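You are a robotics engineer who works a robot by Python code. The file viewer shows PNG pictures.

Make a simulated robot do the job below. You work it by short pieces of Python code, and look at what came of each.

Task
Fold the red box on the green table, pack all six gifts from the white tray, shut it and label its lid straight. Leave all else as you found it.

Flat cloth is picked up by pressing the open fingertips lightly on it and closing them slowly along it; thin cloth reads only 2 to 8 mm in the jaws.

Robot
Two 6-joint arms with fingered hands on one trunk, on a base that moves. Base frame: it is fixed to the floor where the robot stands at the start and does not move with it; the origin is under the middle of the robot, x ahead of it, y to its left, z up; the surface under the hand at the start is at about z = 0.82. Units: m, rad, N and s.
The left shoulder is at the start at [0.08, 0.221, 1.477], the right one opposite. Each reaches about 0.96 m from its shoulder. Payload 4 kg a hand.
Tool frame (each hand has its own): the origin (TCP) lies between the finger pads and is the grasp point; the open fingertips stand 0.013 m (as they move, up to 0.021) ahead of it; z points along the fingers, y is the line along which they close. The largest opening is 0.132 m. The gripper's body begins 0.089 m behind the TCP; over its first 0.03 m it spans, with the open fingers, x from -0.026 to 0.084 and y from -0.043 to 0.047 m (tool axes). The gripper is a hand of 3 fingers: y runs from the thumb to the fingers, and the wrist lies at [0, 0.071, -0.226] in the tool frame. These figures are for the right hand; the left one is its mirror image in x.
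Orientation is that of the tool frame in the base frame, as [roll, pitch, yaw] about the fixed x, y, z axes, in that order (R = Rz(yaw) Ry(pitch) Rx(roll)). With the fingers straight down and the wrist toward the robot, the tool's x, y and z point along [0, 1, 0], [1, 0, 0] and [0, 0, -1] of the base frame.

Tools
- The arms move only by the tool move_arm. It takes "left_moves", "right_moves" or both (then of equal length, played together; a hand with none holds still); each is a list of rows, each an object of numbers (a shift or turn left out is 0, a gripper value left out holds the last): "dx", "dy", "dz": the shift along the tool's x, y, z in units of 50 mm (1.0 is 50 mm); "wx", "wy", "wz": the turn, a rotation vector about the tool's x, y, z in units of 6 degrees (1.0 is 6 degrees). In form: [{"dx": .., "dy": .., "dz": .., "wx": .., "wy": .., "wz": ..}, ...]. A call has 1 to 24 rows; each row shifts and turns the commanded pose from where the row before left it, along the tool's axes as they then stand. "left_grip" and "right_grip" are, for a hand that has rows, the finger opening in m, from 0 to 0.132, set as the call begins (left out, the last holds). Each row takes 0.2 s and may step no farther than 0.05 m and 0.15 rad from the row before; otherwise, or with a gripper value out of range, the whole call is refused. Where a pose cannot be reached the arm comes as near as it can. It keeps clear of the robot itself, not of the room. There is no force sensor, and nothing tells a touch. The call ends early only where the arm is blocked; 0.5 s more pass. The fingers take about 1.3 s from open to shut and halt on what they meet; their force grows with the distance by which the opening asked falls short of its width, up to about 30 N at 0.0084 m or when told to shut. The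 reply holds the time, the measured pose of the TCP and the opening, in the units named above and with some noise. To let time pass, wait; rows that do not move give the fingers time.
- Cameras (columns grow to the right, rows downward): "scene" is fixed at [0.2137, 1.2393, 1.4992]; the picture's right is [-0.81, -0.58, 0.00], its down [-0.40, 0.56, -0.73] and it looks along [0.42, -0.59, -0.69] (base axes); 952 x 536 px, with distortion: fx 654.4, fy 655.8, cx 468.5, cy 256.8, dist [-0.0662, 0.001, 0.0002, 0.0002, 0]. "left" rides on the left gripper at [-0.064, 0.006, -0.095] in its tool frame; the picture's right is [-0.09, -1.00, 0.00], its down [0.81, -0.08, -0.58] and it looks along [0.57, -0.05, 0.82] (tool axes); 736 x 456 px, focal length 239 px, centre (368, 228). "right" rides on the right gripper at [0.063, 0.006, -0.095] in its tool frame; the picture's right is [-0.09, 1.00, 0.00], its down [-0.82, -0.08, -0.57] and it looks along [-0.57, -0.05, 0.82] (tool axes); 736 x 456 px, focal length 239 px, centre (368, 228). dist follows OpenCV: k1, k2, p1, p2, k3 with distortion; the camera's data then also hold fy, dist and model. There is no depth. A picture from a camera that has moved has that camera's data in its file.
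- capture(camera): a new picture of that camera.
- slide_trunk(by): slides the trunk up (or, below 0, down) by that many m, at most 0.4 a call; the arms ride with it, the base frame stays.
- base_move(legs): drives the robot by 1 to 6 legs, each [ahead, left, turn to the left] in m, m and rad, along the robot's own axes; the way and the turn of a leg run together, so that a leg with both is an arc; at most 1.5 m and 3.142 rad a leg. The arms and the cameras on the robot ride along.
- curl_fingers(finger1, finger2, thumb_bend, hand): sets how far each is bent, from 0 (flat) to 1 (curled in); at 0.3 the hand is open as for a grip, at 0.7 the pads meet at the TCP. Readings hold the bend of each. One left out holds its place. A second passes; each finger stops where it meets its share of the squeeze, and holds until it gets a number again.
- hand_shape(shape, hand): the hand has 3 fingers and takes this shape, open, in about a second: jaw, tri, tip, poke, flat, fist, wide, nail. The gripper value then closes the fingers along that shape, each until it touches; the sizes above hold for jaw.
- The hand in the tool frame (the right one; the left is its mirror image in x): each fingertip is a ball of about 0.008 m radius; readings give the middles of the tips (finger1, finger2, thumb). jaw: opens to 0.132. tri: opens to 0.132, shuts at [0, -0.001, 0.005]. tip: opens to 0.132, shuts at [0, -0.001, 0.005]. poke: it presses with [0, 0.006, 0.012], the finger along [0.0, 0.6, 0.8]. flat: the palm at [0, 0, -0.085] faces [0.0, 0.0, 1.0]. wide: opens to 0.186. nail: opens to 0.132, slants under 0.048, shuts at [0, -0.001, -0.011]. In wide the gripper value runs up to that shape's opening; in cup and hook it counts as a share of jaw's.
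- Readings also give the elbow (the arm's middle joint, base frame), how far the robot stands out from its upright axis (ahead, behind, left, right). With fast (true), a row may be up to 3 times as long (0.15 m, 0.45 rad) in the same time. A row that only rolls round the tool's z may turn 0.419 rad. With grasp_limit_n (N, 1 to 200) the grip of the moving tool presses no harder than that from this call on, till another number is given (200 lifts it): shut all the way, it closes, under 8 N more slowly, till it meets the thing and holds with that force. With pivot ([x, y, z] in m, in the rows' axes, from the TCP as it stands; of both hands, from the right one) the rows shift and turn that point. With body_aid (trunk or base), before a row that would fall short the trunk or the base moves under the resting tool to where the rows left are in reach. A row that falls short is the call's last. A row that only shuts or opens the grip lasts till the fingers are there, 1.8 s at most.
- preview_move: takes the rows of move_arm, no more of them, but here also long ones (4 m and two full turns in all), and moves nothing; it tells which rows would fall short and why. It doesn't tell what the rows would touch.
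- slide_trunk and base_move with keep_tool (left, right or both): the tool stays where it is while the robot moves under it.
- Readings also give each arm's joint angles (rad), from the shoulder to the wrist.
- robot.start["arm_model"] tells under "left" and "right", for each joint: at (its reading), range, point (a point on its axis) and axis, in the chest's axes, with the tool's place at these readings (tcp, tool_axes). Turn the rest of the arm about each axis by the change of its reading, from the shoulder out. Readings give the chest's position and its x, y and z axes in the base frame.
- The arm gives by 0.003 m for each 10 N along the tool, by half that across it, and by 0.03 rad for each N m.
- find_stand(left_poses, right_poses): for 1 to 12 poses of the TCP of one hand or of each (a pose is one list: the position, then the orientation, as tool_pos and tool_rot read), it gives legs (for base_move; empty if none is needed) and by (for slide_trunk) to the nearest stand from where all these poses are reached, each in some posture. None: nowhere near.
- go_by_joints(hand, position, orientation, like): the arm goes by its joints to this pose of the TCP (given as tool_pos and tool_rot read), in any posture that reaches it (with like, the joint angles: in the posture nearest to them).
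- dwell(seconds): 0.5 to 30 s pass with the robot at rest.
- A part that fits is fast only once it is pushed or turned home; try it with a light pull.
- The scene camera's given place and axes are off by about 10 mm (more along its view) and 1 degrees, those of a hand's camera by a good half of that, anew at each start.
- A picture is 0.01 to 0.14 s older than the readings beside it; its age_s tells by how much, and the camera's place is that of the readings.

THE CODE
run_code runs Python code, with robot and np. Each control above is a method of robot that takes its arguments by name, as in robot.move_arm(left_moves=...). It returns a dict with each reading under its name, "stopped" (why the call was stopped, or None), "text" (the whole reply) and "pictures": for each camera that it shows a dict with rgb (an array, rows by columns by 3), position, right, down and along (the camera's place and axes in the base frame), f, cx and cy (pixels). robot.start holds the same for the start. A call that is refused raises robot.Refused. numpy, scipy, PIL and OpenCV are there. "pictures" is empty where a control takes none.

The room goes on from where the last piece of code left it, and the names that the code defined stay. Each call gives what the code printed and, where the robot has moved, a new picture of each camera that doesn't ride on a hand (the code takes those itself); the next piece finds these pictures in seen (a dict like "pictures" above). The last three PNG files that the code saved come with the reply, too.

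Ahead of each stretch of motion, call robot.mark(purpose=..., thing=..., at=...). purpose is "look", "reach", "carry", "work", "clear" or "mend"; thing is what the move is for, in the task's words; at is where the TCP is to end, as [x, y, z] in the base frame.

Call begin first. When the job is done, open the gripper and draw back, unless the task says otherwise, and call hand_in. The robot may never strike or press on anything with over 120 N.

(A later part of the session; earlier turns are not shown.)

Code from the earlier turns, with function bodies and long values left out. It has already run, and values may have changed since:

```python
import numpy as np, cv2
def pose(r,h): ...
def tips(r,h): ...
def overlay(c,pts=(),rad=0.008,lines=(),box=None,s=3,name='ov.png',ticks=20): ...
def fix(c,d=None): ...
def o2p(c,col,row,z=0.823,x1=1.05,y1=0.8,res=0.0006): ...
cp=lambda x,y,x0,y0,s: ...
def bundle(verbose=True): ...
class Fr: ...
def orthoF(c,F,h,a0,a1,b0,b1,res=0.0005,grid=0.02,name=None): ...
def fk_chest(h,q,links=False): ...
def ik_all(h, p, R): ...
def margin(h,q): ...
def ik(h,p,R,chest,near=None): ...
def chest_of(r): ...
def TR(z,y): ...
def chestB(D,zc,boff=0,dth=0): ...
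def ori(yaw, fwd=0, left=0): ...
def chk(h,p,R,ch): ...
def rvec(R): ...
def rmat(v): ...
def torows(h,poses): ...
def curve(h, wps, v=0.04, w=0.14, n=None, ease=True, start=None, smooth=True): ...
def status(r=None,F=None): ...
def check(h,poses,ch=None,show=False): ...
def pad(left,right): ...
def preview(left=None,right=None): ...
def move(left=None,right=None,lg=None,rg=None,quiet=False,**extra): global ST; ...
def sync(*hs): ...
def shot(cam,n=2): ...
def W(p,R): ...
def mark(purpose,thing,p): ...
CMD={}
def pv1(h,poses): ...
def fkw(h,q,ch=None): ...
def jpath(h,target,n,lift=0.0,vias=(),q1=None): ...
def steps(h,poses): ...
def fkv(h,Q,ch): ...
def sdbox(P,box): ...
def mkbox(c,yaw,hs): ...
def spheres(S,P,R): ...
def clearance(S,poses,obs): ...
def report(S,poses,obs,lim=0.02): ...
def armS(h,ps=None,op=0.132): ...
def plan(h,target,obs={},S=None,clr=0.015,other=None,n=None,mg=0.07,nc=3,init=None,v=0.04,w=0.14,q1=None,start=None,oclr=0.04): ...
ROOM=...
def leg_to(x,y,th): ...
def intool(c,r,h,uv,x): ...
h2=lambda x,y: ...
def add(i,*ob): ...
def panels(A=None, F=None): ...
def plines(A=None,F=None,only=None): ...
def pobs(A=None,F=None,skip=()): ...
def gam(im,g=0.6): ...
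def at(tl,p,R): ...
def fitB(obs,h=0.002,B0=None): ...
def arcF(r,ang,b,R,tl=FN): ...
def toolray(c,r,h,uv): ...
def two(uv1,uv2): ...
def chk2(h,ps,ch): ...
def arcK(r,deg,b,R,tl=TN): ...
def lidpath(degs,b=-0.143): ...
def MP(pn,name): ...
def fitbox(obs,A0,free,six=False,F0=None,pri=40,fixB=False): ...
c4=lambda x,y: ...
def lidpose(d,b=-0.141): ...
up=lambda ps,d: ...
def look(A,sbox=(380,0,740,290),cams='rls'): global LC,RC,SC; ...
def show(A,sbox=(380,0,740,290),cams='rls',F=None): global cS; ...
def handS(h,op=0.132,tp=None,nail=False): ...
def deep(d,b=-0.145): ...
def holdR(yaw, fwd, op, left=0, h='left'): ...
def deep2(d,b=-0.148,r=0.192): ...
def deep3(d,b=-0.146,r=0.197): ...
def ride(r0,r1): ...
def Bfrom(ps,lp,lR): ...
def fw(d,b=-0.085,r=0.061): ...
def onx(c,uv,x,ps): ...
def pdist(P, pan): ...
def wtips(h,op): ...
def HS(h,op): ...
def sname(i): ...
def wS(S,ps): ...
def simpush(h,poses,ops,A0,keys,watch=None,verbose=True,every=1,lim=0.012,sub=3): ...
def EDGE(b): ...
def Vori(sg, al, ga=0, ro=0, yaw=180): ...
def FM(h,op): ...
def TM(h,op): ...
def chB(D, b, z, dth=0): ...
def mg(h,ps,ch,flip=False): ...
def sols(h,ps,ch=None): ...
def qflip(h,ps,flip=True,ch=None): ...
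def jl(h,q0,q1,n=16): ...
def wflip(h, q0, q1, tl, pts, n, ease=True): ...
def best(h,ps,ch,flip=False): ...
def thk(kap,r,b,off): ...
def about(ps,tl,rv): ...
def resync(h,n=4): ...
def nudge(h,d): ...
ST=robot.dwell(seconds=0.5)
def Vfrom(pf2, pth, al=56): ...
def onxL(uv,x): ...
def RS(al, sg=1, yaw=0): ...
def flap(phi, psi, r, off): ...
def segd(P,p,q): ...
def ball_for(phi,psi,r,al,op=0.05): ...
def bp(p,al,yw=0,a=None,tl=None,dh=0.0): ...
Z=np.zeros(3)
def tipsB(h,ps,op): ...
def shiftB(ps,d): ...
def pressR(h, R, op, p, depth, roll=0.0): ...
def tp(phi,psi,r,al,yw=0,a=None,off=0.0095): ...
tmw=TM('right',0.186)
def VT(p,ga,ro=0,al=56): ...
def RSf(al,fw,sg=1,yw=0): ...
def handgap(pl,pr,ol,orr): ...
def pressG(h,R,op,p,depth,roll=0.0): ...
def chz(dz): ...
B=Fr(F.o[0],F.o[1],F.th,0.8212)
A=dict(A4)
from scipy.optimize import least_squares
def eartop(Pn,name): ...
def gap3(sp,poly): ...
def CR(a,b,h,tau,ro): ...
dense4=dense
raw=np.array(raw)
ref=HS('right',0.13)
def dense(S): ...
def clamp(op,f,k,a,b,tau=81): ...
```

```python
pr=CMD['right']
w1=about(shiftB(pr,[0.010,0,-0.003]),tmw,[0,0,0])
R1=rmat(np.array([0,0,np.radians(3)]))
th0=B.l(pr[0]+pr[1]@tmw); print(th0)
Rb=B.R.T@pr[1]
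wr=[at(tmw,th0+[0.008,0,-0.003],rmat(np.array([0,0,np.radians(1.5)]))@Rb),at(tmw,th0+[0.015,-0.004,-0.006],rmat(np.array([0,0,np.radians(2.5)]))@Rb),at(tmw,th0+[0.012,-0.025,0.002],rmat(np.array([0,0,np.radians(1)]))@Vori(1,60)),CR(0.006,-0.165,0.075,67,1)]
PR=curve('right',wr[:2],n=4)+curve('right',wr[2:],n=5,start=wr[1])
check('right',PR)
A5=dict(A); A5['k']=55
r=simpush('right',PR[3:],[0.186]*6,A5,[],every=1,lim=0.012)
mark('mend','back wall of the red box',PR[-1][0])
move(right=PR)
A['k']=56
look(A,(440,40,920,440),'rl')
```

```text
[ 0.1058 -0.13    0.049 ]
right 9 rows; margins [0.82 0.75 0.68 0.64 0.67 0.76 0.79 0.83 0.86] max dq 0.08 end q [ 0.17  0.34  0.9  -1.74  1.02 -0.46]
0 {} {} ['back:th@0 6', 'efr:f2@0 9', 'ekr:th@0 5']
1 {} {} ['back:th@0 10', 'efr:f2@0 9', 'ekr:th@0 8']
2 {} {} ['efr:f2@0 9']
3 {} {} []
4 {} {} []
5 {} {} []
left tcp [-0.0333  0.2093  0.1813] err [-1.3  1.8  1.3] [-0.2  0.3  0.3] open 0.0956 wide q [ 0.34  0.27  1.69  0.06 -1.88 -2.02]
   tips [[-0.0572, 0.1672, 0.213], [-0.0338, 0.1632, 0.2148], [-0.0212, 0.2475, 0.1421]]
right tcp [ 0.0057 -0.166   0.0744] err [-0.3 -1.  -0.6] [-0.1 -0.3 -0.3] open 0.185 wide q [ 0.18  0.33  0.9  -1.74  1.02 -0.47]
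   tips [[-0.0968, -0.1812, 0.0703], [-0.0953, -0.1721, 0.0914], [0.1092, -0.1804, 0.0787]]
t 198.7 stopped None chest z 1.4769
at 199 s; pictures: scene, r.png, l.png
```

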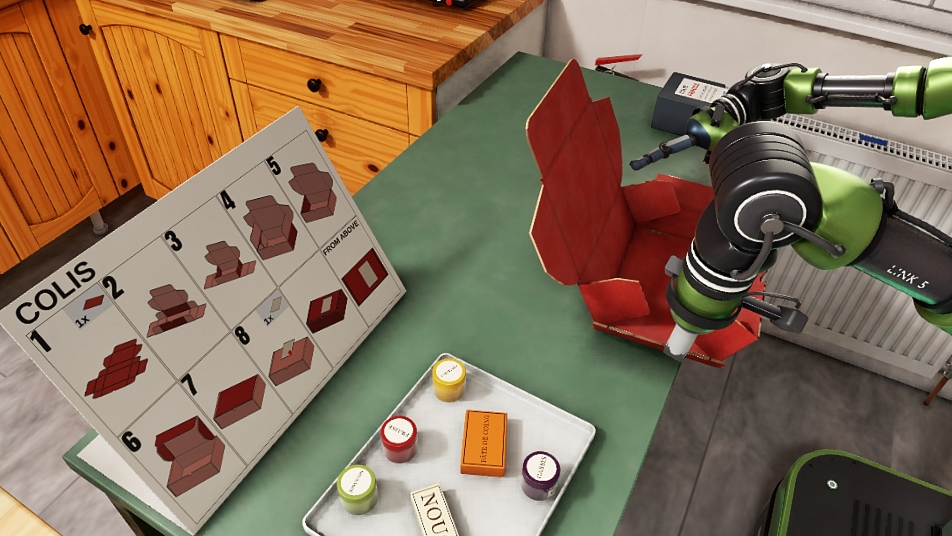

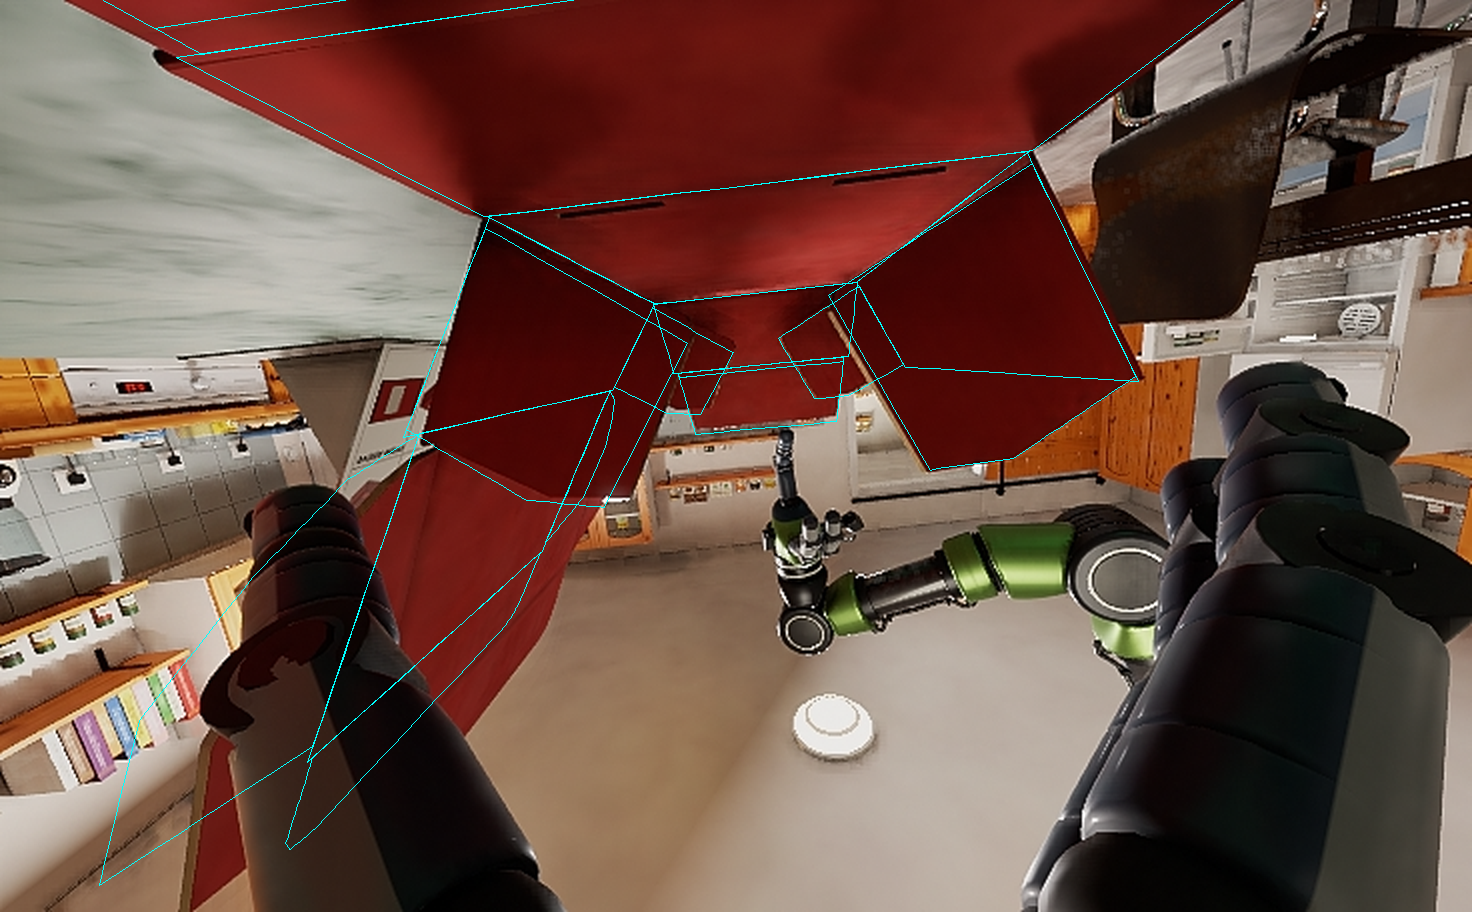

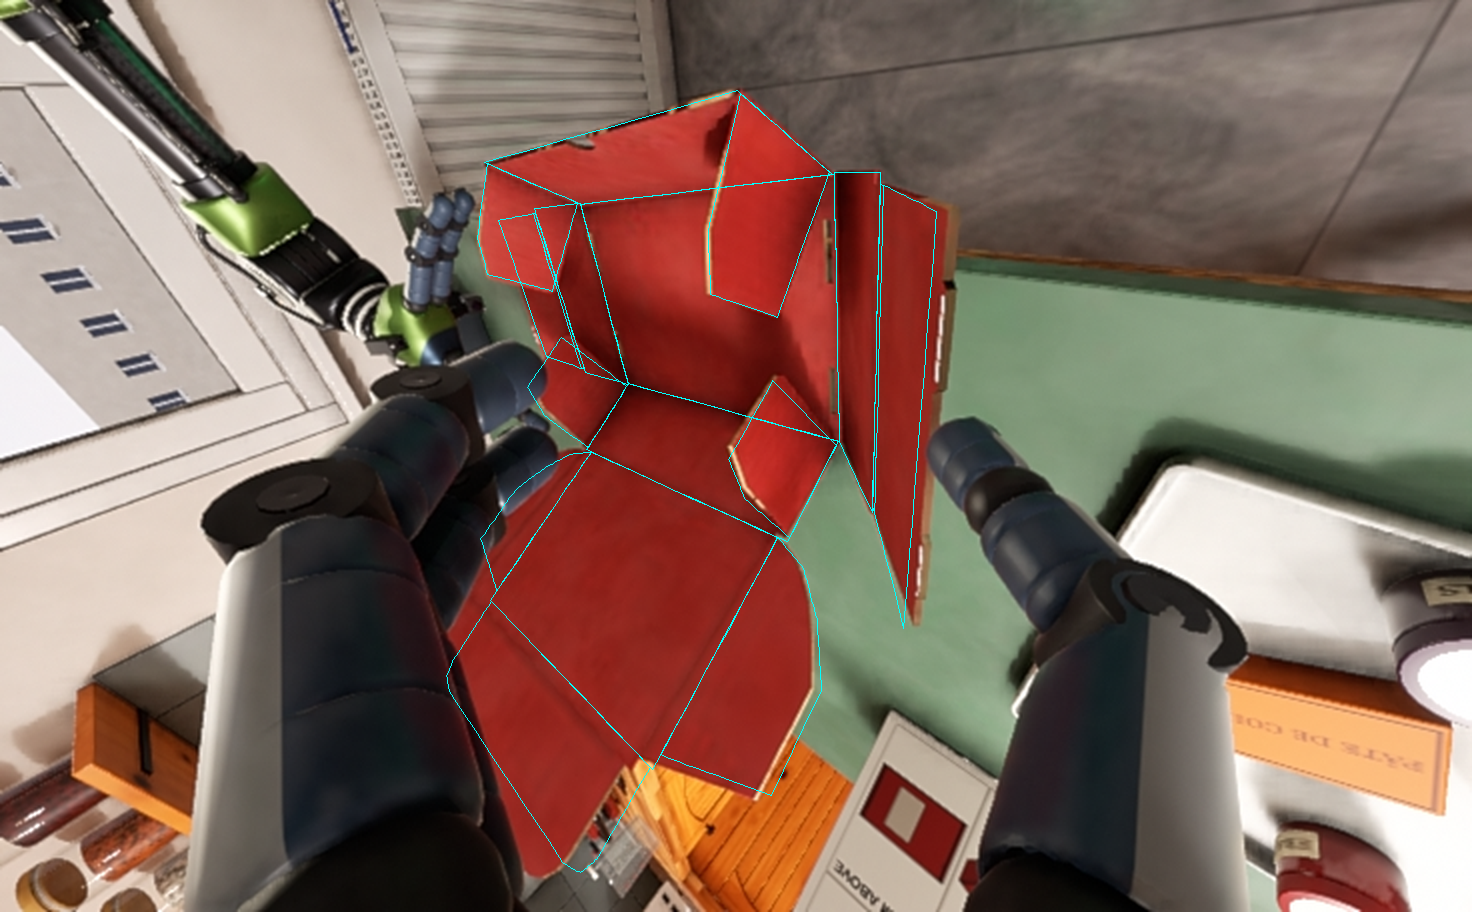

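```python
A.update({'k':61,'sl':46,'tl':2.5,'il':2.5,'lid':2.6})
x,c1,c2,e1,e2=clamp(0.125,63,61,-0.001,-0.122); print(x,c1,c2,e1,e2)
cl0=CR(-0.001,-0.122,x[0]-0.008,81,x[1])
wr=[CR(0.003,-0.165,0.105,75,2.5),CR(0.0,-0.142,0.120,80,x[1]),CR(-0.001,-0.123,0.114,81,x[1]),cl0]
PR=curve('right',wr,v=0.013)
check('right',PR); n=len(PR)
ops=[max(0.125,0.186-0.02*(i+1)) for i in range(n)]
r=simpush('right',PR,ops,A,[],every=1,lim=0.012)
wl=[bp((0.272,0.165),56,-6),bp((0.268,0.11),67,-1),bp((0.243,0.088),70,0)]
PL=curve('left',wl,n=n)
check('left',PL)
ops=[max(0.05,0.095-0.02*(i+1)) for i in range(n)]
r=simpush('left',PL,ops,A,[],every=1,lim=0.02)
print(clearance(HS('right',0.125),PR,ROOM)); print(clearance(HS('left',0.05),PL,ROOM))
```

```text
, 0.3613, 0.3612, 0.361 , 0.3608, 0.3607, 0.3606, 0.3605, 0.3604, 0.3602, 0.3601, 0.36  , 0.3599, 0.3598, 0.3598,
        0.3597, 0.3597, 0.3596, 0.3596, 0.3595, 0.3595, 0.3594, 0.3594, 0.3774, 0.3773, 0.3772, 0.3771, 0.377 , 0.3769, 0.3768, 0.3767, 0.3766, 0.3765,
        0.3764, 0.3763, 0.3762, 0.376 , 0.3758, 0.3756, 0.3754, 0.3753, 0.3751, 0.3749, 0.3747, 0.3746, 0.3744, 0.3743, 0.3741, 0.374 , 0.3738, 0.3737,
        0.3736, 0.3734, 0.3733, 0.3492, 0.4333, 0.3466, 0.355 , 0.3499]]), 'tray': array([[0.2213, 0.2199, 0.2186, 0.2174, 0.2162, 0.2151, 0.2141, 0.2132, 0.2124, 0.2117, 0.2111, 0.2106, 0.2101, 0.208 , 0.2058, 0.2037, 0.2017, 0.1997,
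        0.1978, 0.1961, 0.1944, 0.1928, 0.1907, 0.1887, 0.1867, 0.1847, 0.1827, 0.1807, 0.1788, 0.1769, 0.175 , 0.2172, 0.2158, 0.2144, 0.2132, 0.212 ,
        0.2109, 0.2099, 0.209 , 0.2082, 0.2075, 0.2069, 0.2064, 0.2059, 0.2037, 0.2015, 0.1994, 0.1974, 0.1953, 0.1934, 0.1916, 0.1899, 0.1883, 0.1862,
        0.1841, 0.1821, 0.18  , 0.178 , 0.176 , 0.174 , 0.1721, 0.1702, 0.1735, 0.1693, 0.1652, 0.161 , 0.1569, 0.1527, 0.1486, 0.1445, 0.1403, 0.1362,
        0.1325, 0.1288, 0.1251, 0.1231, 0.1211, 0.1191, 0.1173, 0.1154, 0.1137, 0.1122, 0.1108, 0.1095, 0.1095, 0.1095, 0.1096, 0.1098, 0.1101, 0.1105,
        0.1109, 0.1114, 0.112 , 0.187 , 0.2142, 0.2183, 0.2472, 0.3007],
       [0.2136, 0.2119, 0.2103, 0.2087, 0.2072, 0.2058, 0.2044, 0.2031, 0.202 , 0.2009, 0.2   , 0.1991, 0.1984, 0.196 , 0.1936, 0.1913, 0.189 , 0.1868,
        0.1847, 0.1828, 0.1809, 0.179 , 0.1769, 0.1747, 0.1726, 0.1704, 0.1683, 0.1662, 0.1641, 0.1621, 0.1601, 0.209 , 0.2073, 0.2056, 0.204 , 0.2024,
        0.201 , 0.1996, 0.1983, 0.1971, 0.196 , 0.1951, 0.1943, 0.1935, 0.1911, 0.1886, 0.1863, 0.184 , 0.1817, 0.1795, 0.1776, 0.1756, 0.1738, 0.1715,
        0.1693, 0.1671, 0.1649, 0.1627, 0.1606, 0.1585, 0.1563, 0.1543, 0.1649, 0.1608, 0.1567, 0.1526, 0.1486, 0.1445, 0.1404, 0.1364, 0.1324, 0.1283,
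        0.1247, 0.1211, 0.1174, 0.1156, 0.1138, 0.112 , 0.1102, 0.1084, 0.1066, 0.105 , 0.1034, 0.1018, 0.1014, 0.101 , 0.1007, 0.1004, 0.1002, 0.1001,
        0.1   , 0.1001, 0.1002, 0.1784, 0.2077, 0.2094, 0.2379, 0.2909],
       [0.2023, 0.2009, 0.1995, 0.1981, 0.1967, 0.1953, 0.1939, 0.1925, 0.1911, 0.1897, 0.1884, 0.1873, 0.1862, 0.1836, 0.181 , 0.1785, 0.176 , 0.1736,
        0.1713, 0.1691, 0.1671, 0.165 , 0.1627, 0.1605, 0.1582, 0.1559, 0.1537, 0.1515, 0.1493, 0.1471, 0.145 , 0.1971, 0.1957, 0.1943, 0.1928, 0.1914,
        0.1899, 0.1885, 0.1871, 0.1856, 0.1842, 0.1829, 0.1817, 0.1806, 0.178 , 0.1754, 0.1728, 0.1702, 0.1678, 0.1653, 0.1632, 0.161 , 0.1589, 0.1565,
        0.1542, 0.1519, 0.1495, 0.1472, 0.1449, 0.1426, 0.1404, 0.1381, 0.1515, 0.1475, 0.1436, 0.1396, 0.1357, 0.1318, 0.1278, 0.1239, 0.12  , 0.1162,
        0.1126, 0.1092, 0.1057, 0.104 , 0.1024, 0.1008, 0.0992, 0.0976, 0.0961, 0.0946, 0.0932, 0.0918, 0.0916, 0.0913, 0.0911, 0.0909, 0.0906, 0.0904,
        0.0901, 0.0899, 0.0897, 0.1648, 0.1974, 0.1954, 0.2233, 0.2754],
       [0.1843, 0.1832, 0.1821, 0.181 , 0.1799, 0.1788, 0.1776, 0.1765, 0.1754, 0.1743, 0.1733, 0.1723, 0.1713, 0.1687, 0.1662, 0.1636, 0.1611, 0.1586,
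        0.156 , 0.1538, 0.1516, 0.1494, 0.1471, 0.1447, 0.1424, 0.1401, 0.1378, 0.1355, 0.1333, 0.1311, 0.1289, 0.1781, 0.1769, 0.1758, 0.1747, 0.1736,
        0.1724, 0.1713, 0.1702, 0.1691, 0.1679, 0.1669, 0.1659, 0.1649, 0.1622, 0.1596, 0.157 , 0.1543, 0.1517, 0.1491, 0.1468, 0.1445, 0.1423, 0.1398,
        0.1374, 0.1349, 0.1325, 0.1301, 0.1277, 0.1253, 0.123 , 0.1207, 0.1313, 0.1275, 0.1238, 0.12  , 0.1163, 0.1126, 0.1089, 0.1052, 0.1016, 0.098 ,
        0.0947, 0.0915, 0.0883, 0.087 , 0.0856, 0.0843, 0.083 , 0.0817, 0.0804, 0.0792, 0.0781, 0.0769, 0.0768, 0.0768, 0.0767, 0.0766, 0.0766, 0.0765,
        0.0765, 0.0764, 0.0763, 0.1437, 0.1816, 0.1733, 0.2005, 0.2512],
       [0.1634, 0.1626, 0.1617, 0.1609, 0.1601, 0.1593, 0.1585, 0.1577, 0.1569, 0.1561, 0.1553, 0.1546, 0.1539, 0.1515, 0.1492, 0.1468, 0.1445, 0.1422,
        0.1399, 0.1378, 0.1357, 0.1337, 0.1314, 0.1291, 0.1269, 0.1247, 0.1225, 0.1203, 0.1182, 0.1161, 0.114 , 0.1557, 0.1549, 0.1541, 0.1533, 0.1525,
        0.1517, 0.1509, 0.1501, 0.1493, 0.1485, 0.1478, 0.147 , 0.1463, 0.1439, 0.1415, 0.1391, 0.1367, 0.1343, 0.1319, 0.1297, 0.1275, 0.1254, 0.123 ,
        0.1206, 0.1182, 0.1158, 0.1135, 0.1112, 0.1089, 0.1066, 0.1044, 0.1088, 0.1054, 0.1019, 0.0985, 0.0951, 0.0917, 0.0884, 0.0851, 0.0819, 0.0787,
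        0.0758, 0.073 , 0.0703, 0.0693, 0.0682, 0.0672, 0.0662, 0.0653, 0.0643, 0.0634, 0.0625, 0.0617, 0.0617, 0.0618, 0.0618, 0.0619, 0.062 , 0.062 ,
        0.0621, 0.0622, 0.0622, 0.1197, 0.1641, 0.1476, 0.1741, 0.2227],
       [0.1366, 0.136 , 0.1355, 0.1349, 0.1343, 0.1338, 0.1332, 0.1327, 0.1321, 0.1315, 0.131 , 0.1305, 0.13  , 0.1279, 0.1258, 0.1237, 0.1216, 0.1195,
        0.1174, 0.1155, 0.1137, 0.1118, 0.1097, 0.1076, 0.1056, 0.1035, 0.1016, 0.0996, 0.0977, 0.0959, 0.0941, 0.1268, 0.1263, 0.1258, 0.1253, 0.1248,
        0.1243, 0.1238, 0.1233, 0.1228, 0.1223, 0.1218, 0.1214, 0.1209, 0.1187, 0.1165, 0.1143, 0.1121, 0.1099, 0.1078, 0.1058, 0.1038, 0.1018, 0.0996,
        0.0973, 0.0951, 0.0929, 0.0907, 0.0885, 0.0864, 0.0844, 0.0824, 0.0825, 0.0795, 0.0766, 0.0737, 0.0708, 0.0681, 0.0654, 0.0628, 0.0603, 0.0579,
        0.0558, 0.0539, 0.0521, 0.0514, 0.0507, 0.0501, 0.0494, 0.0488, 0.0482, 0.0476, 0.0471, 0.0466, 0.0466, 0.0466, 0.0466, 0.0466, 0.0466, 0.0466,
        0.0466, 0.0466, 0.0467, 0.0903, 0.1432, 0.1157, 0.1417, 0.1876],
       [0.1115, 0.1112, 0.1108, 0.1104, 0.1101, 0.1097, 0.1093, 0.109 , 0.1086, 0.1082, 0.1079, 0.1076, 0.1072, 0.1054, 0.1035, 0.1016, 0.0998, 0.0979,
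        0.0961, 0.0944, 0.0928, 0.0912, 0.0893, 0.0875, 0.0858, 0.0841, 0.0824, 0.0809, 0.0794, 0.0779, 0.0766, 0.0988, 0.0986, 0.0983, 0.098 , 0.0978,
        0.0975, 0.0972, 0.097 , 0.0967, 0.0965, 0.0962, 0.096 , 0.0958, 0.0938, 0.0918, 0.0899, 0.0879, 0.086 , 0.084 , 0.0822, 0.0805, 0.0787, 0.0766,
        0.0746, 0.0726, 0.0706, 0.0687, 0.0668, 0.0651, 0.0634, 0.0618, 0.062 , 0.0599, 0.0579, 0.056 , 0.0542, 0.0526, 0.0511, 0.0498, 0.0487, 0.0478,
        0.0471, 0.0466, 0.0464, 0.046 , 0.0457, 0.0454, 0.0451, 0.0447, 0.0444, 0.0441, 0.0438, 0.0436, 0.0433, 0.0431, 0.0428, 0.0425, 0.0423, 0.042 ,
        0.0418, 0.0415, 0.0413, 0.0634, 0.1265, 0.0848, 0.1105, 0.1532],
       [0.0937, 0.0934, 0.0931, 0.0928, 0.0925, 0.0922, 0.0919, 0.0916, 0.0913, 0.091 , 0.0907, 0.0905, 0.0902, 0.0885, 0.0868, 0.0851, 0.0835, 0.0819,
        0.0804, 0.0792, 0.0781, 0.0771, 0.0758, 0.0746, 0.0735, 0.0725, 0.0715, 0.0707, 0.07  , 0.0693, 0.0688, 0.0785, 0.0783, 0.0782, 0.078 , 0.0779,
        0.0777, 0.0776, 0.0774, 0.0773, 0.0772, 0.0771, 0.0769, 0.0768, 0.075 , 0.0732, 0.0713, 0.0695, 0.0677, 0.066 , 0.0646, 0.0633, 0.0621, 0.0606,
        0.0591, 0.0577, 0.0565, 0.0553, 0.0543, 0.0534, 0.0526, 0.052 , 0.0514, 0.0502, 0.0492, 0.0484, 0.0477, 0.0473, 0.047 , 0.0468, 0.0465, 0.0463,
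        0.046 , 0.0458, 0.0456, 0.0452, 0.0448, 0.0444, 0.044 , 0.0437, 0.0433, 0.0429, 0.0426, 0.0422, 0.0419, 0.0416, 0.0413, 0.041 , 0.0407, 0.0404,
        0.0401, 0.04  , 0.0401, 0.0453, 0.1154, 0.0629, 0.0885, 0.1286],
       [0.0871, 0.0868, 0.0865, 0.0862, 0.0859, 0.0857, 0.0854, 0.0851, 0.0848, 0.0846, 0.0843, 0.0841, 0.0839, 0.0822, 0.0807, 0.0792, 0.078 , 0.0769,
        0.0759, 0.0751, 0.0745, 0.074 , 0.0731, 0.0724, 0.0717, 0.0711, 0.0706, 0.0703, 0.07  , 0.0699, 0.0699, 0.071 , 0.0709, 0.0708, 0.0706, 0.0705,
        0.0704, 0.0703, 0.0702, 0.0701, 0.07  , 0.07  , 0.0699, 0.0698, 0.068 , 0.0663, 0.0646, 0.0631, 0.0617, 0.0606, 0.0597, 0.0589, 0.0584, 0.0573,
        0.0563, 0.0555, 0.0548, 0.0542, 0.0537, 0.0534, 0.0533, 0.0533, 0.0484, 0.0476, 0.0471, 0.0467, 0.0464, 0.0461, 0.0458, 0.0456, 0.0453, 0.045 ,
        0.0448, 0.0445, 0.0442, 0.0438, 0.0434, 0.043 , 0.0426, 0.0422, 0.0418, 0.0414, 0.0411, 0.0407, 0.0404, 0.0401, 0.0398, 0.0396, 0.0397, 0.0399,
        0.0403, 0.0409, 0.0416, 0.0389, 0.1113, 0.0549, 0.0803, 0.1195]])}
at 199 s; pictures: none, as the robot has not moved
```

```python
def clr(h,op,P): return {k:round(float(np.min(v)),3) for k,v in clearance(HS(h,op),P,ROOM).items()}
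print(x,c1,c2,e1,e2)
check('right',PR)
ops=[max(0.125,0.186-0.02*(i+1)) for i in range(n)]
r=simpush('right',PR,ops,A,[],every=1,lim=0.012)
check('left',PL)
ops=[max(0.05,0.095-0.02*(i+1)) for i in range(n)]
r=simpush('left',PL,ops,A,[],every=1,lim=0.02)
print(clr('right',0.125,PR),clr('left',0.05,PL))
```

```text
[0.101  4.5211] [-0.067 -0.138  0.096] [ 0.07  -0.134  0.097] [[-0.07, -0.139, 0.088], [-0.043, -0.147, 0.087]] [[0.072, -0.135, 0.089], [0.044, -0.141, 0.089]]
right 9 rows; margins [0.87 0.87 0.87 0.89 0.9  0.89 0.85 0.77 0.73] max dq 0.08 end q [ 0.12  0.36  0.76 -1.51  1.04 -0.46]
0 {} {} []
1 {} {} []
2 {} {} []
3 {} {} []
4 {} {} []
5 {} {} []
6 {} {} ['efr:f1@22 11', 'ekr:th@18 11']
7 {} {} ['efr:f1@26 -2', 'ekr:th@18 -2']
8 {} {} ['efr:f1@26 -8', 'ekr:th@22 -8']
left 9 rows; margins [0.14 0.14 0.16 0.19 0.23 0.32 0.41 0.49 0.51] max dq 0.18 end q [ 0.58  0.57  0.64  0.45 -1.5  -2.18]
0 {} {} []
1 {} {} []
2 {} {} []
3 {} {} []
4 {} {} []
5 {} {} []
6 {} {} []
7 {} {} ['table:th@33 19']
8 {} {} ['table:th@33 11']
{'table': 0.025, 'disp': 0.08, 'label': 0.079, 'counter': 0.459, 'board': 0.396, 'tray': 0.381} {'table': 0.011, 'disp': 0.632, 'label': 0.65, 'counter': 0.747, 'board': 0.335, 'tray': 0.039}
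at 199 s; pictures: none, as the robot has not moved
```

```python
mark('reach','ears of the red box (press them down)',PR[-1][0])
move(left=PL,right=PR,lg=0.05,rg=0.125)
look(A,(440,40,920,440),'rs')
```

```text
left tcp [-0.0175  0.2599  0.0586] err [-1.5  1.1 -0.6] [ 0. -0. -0.] open 0.05 wide q [ 0.58  0.56  0.65  0.45 -1.49 -2.18]
   tips [[-0.0292, 0.2442, 0.0868], [-0.0053, 0.2438, 0.0882], [-0.0176, 0.2681, 0.025]]
right tcp [-0.0018 -0.122   0.0983] err [-0.8  0.   5.3] [-0.  -0.6 -0.1] open 0.1249 wide q [ 0.12  0.35  0.78 -1.51  1.04 -0.46]
   tips [[-0.074, -0.119, 0.091], [-0.0723, -0.1148, 0.1142], [0.0689, -0.1179, 0.0934]]
t 201.1 stopped None chest z 1.4773
at 201 s; pictures: scene, r.png, s.png
```

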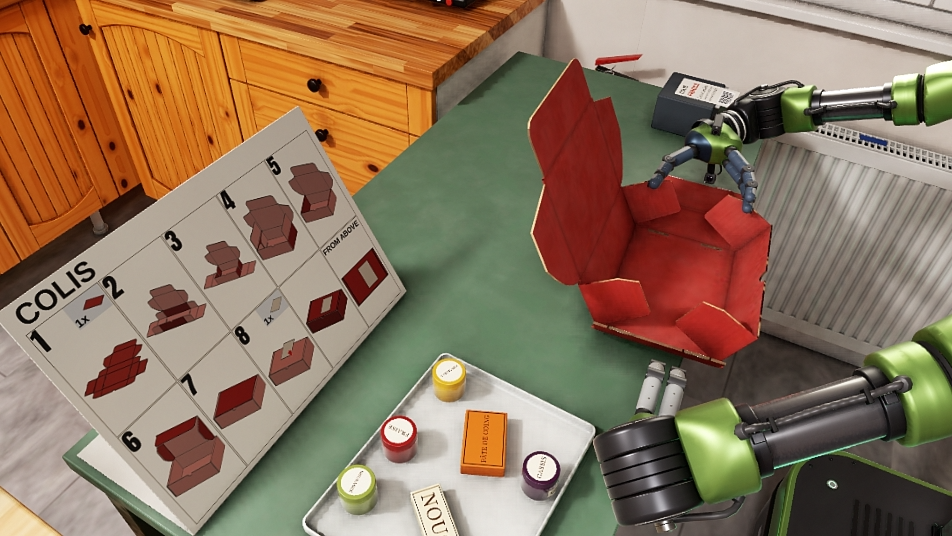

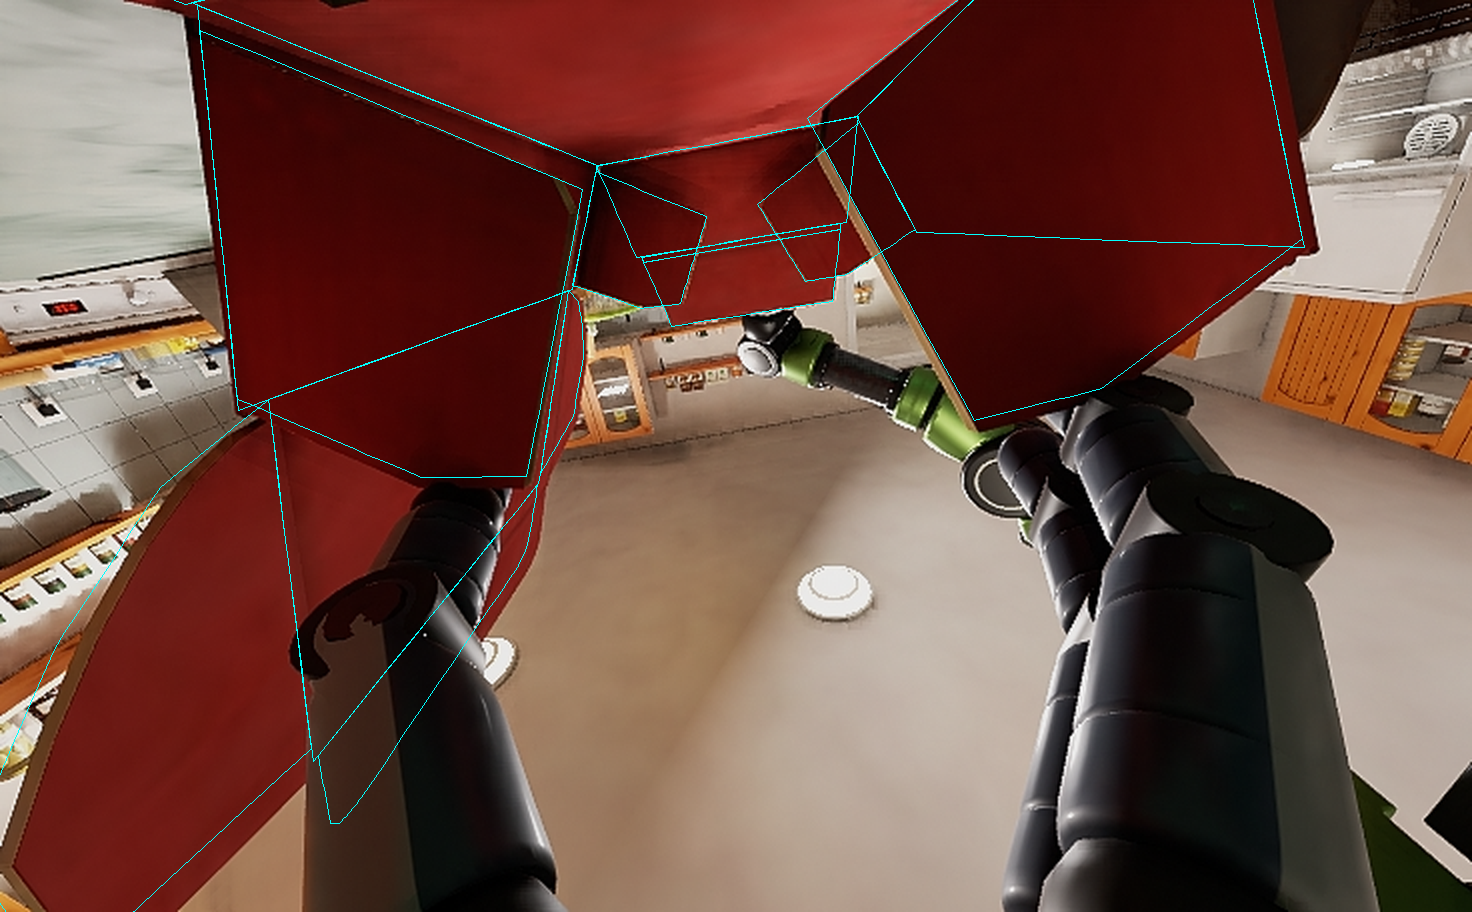

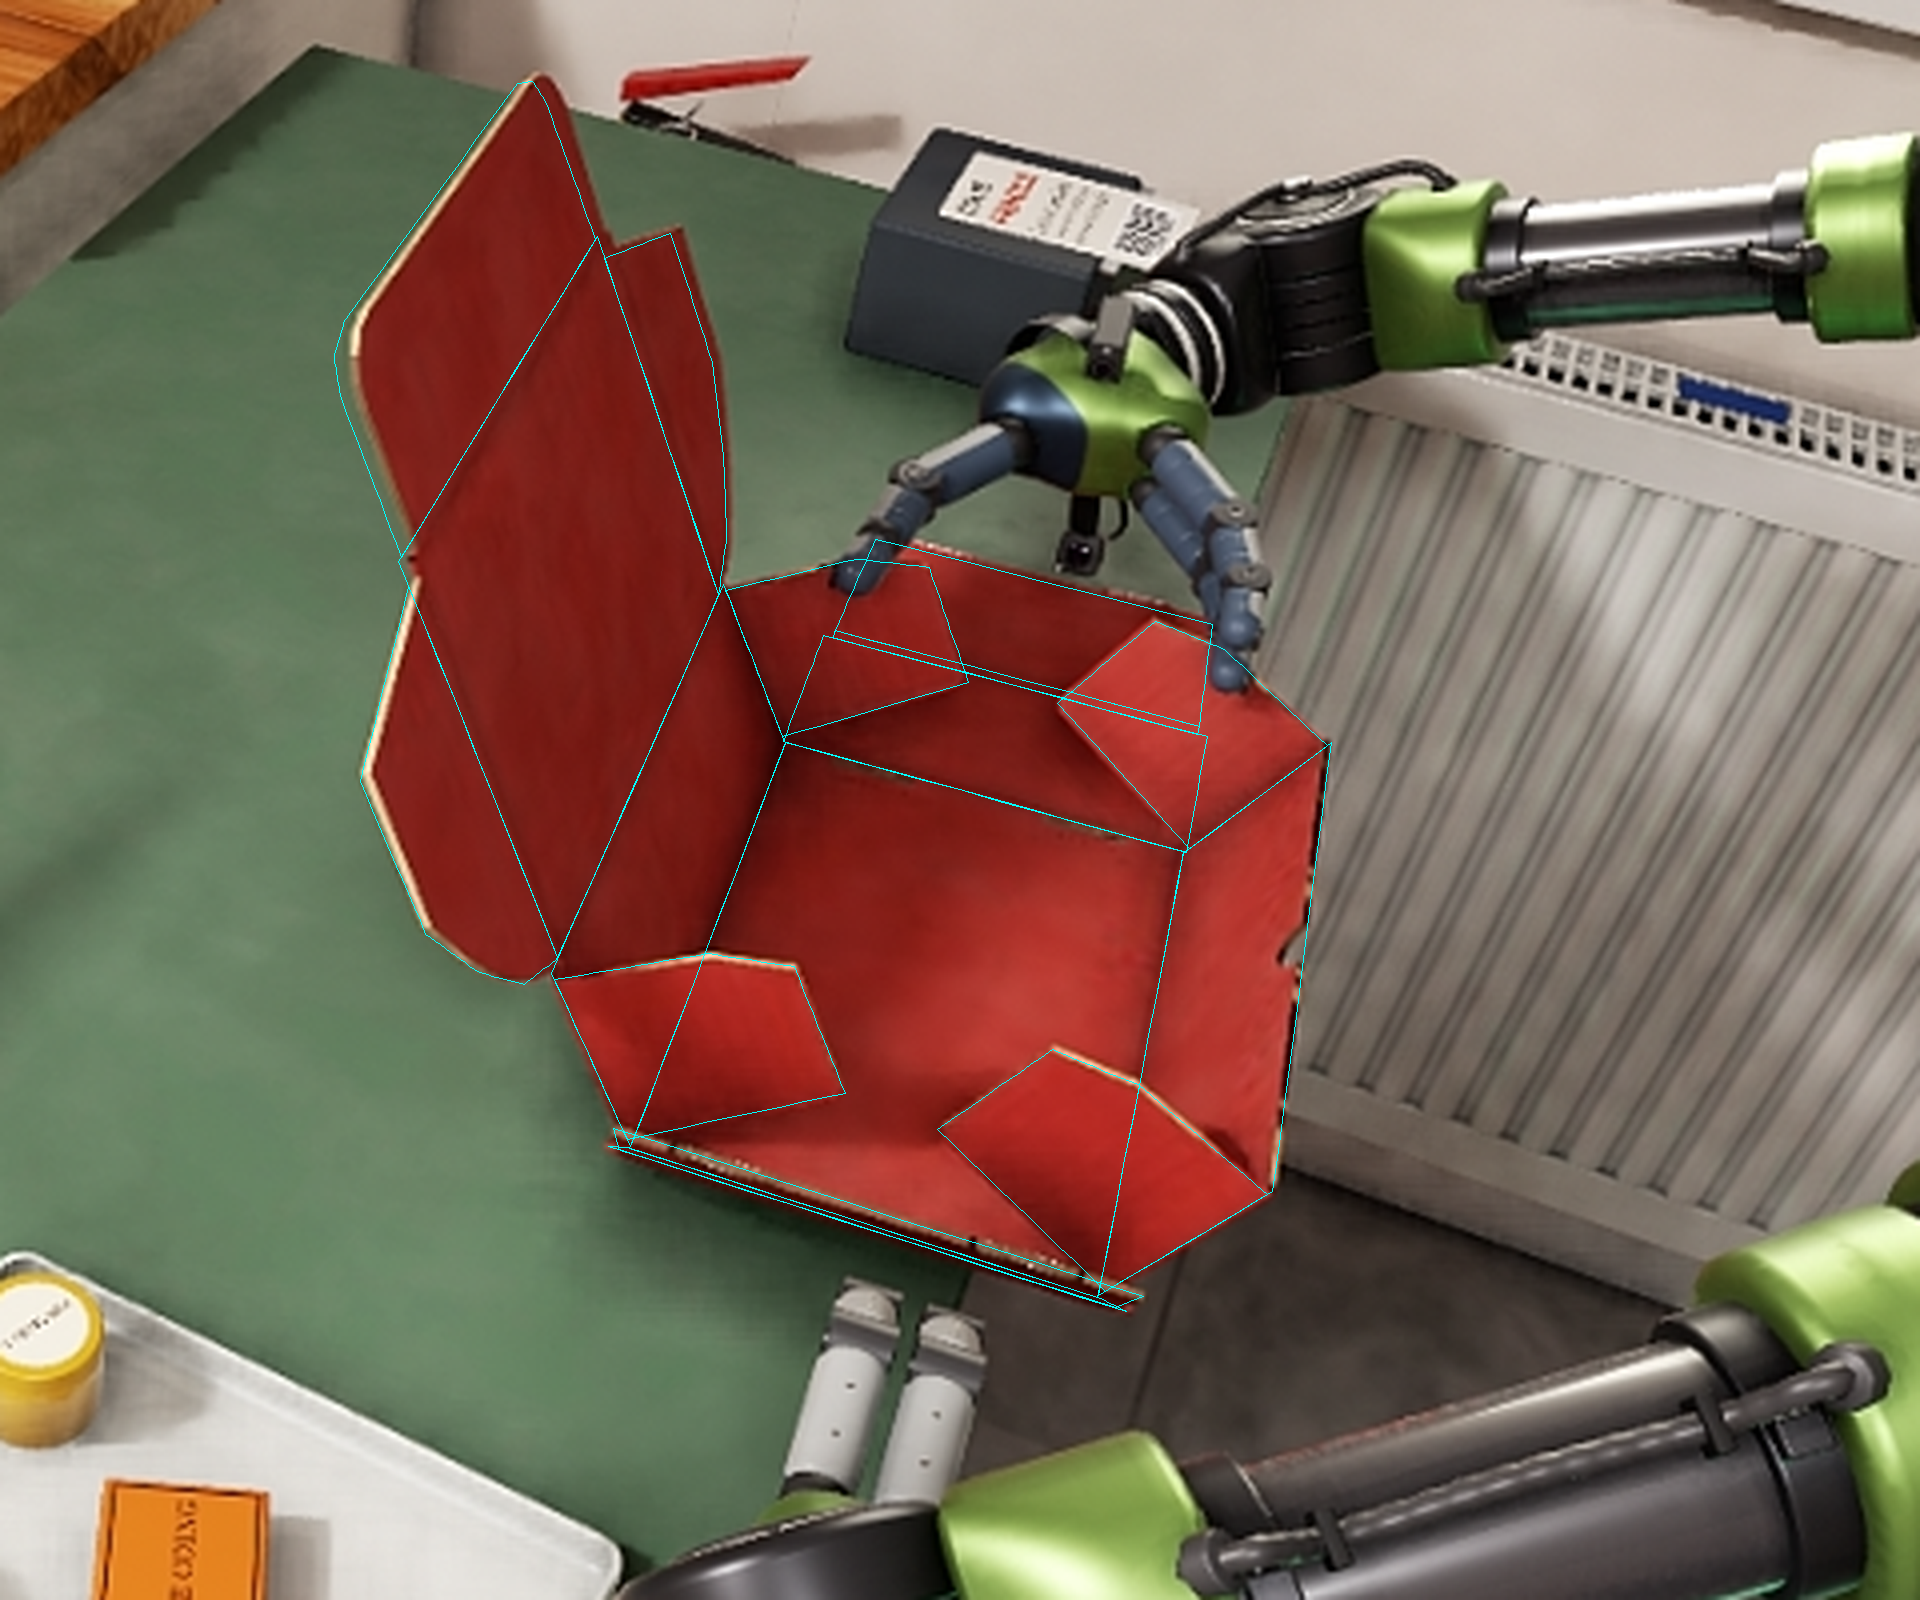

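```python
mark('work','front and back walls of the red box (by their ears)',cl0[0])
cl1=CR(-0.001,-0.122,0.101-0.017,81,4.9)
move(right=curve('right',[cl1],n=2),quiet=True)
x,c1,c2,e1,e2=clamp(0.085,74,72,-0.001,-0.122); print(x)
cl2=CR(-0.001,-0.122,x[0]-0.017,81,x[1]+0.4)
move(right=curve('right',[cl2],n=3),rg=0.085)
A.update({'f':74,'k':72})
look(A,(440,40,920,440),'rs')
```

```text
[0.0973 5.1983]
left tcp [-0.014   0.2595  0.0574] err [ 2.   0.7 -1.8] [0.1 0.1 0. ] open 0.05 wide q [ 0.58  0.56  0.65  0.45 -1.49 -2.18]
   tips [[-0.0256, 0.2437, 0.0856], [-0.0017, 0.2433, 0.0869], [-0.0141, 0.2678, 0.0238]]
right tcp [ 0.0029 -0.1243  0.0837] err [ 3.9 -2.3  3.4] [-0.3  0.1 -0.2] open 0.0394 wide q [ 0.12  0.39  0.68 -1.5   1.04 -0.49]
   tips [[-0.0236, -0.1229, 0.074], [-0.024, -0.1188, 0.0975], [0.0226, -0.1244, 0.0823]]
t 203.4 stopped None chest z 1.4758
at 204 s; pictures: scene, r.png, s.png
```

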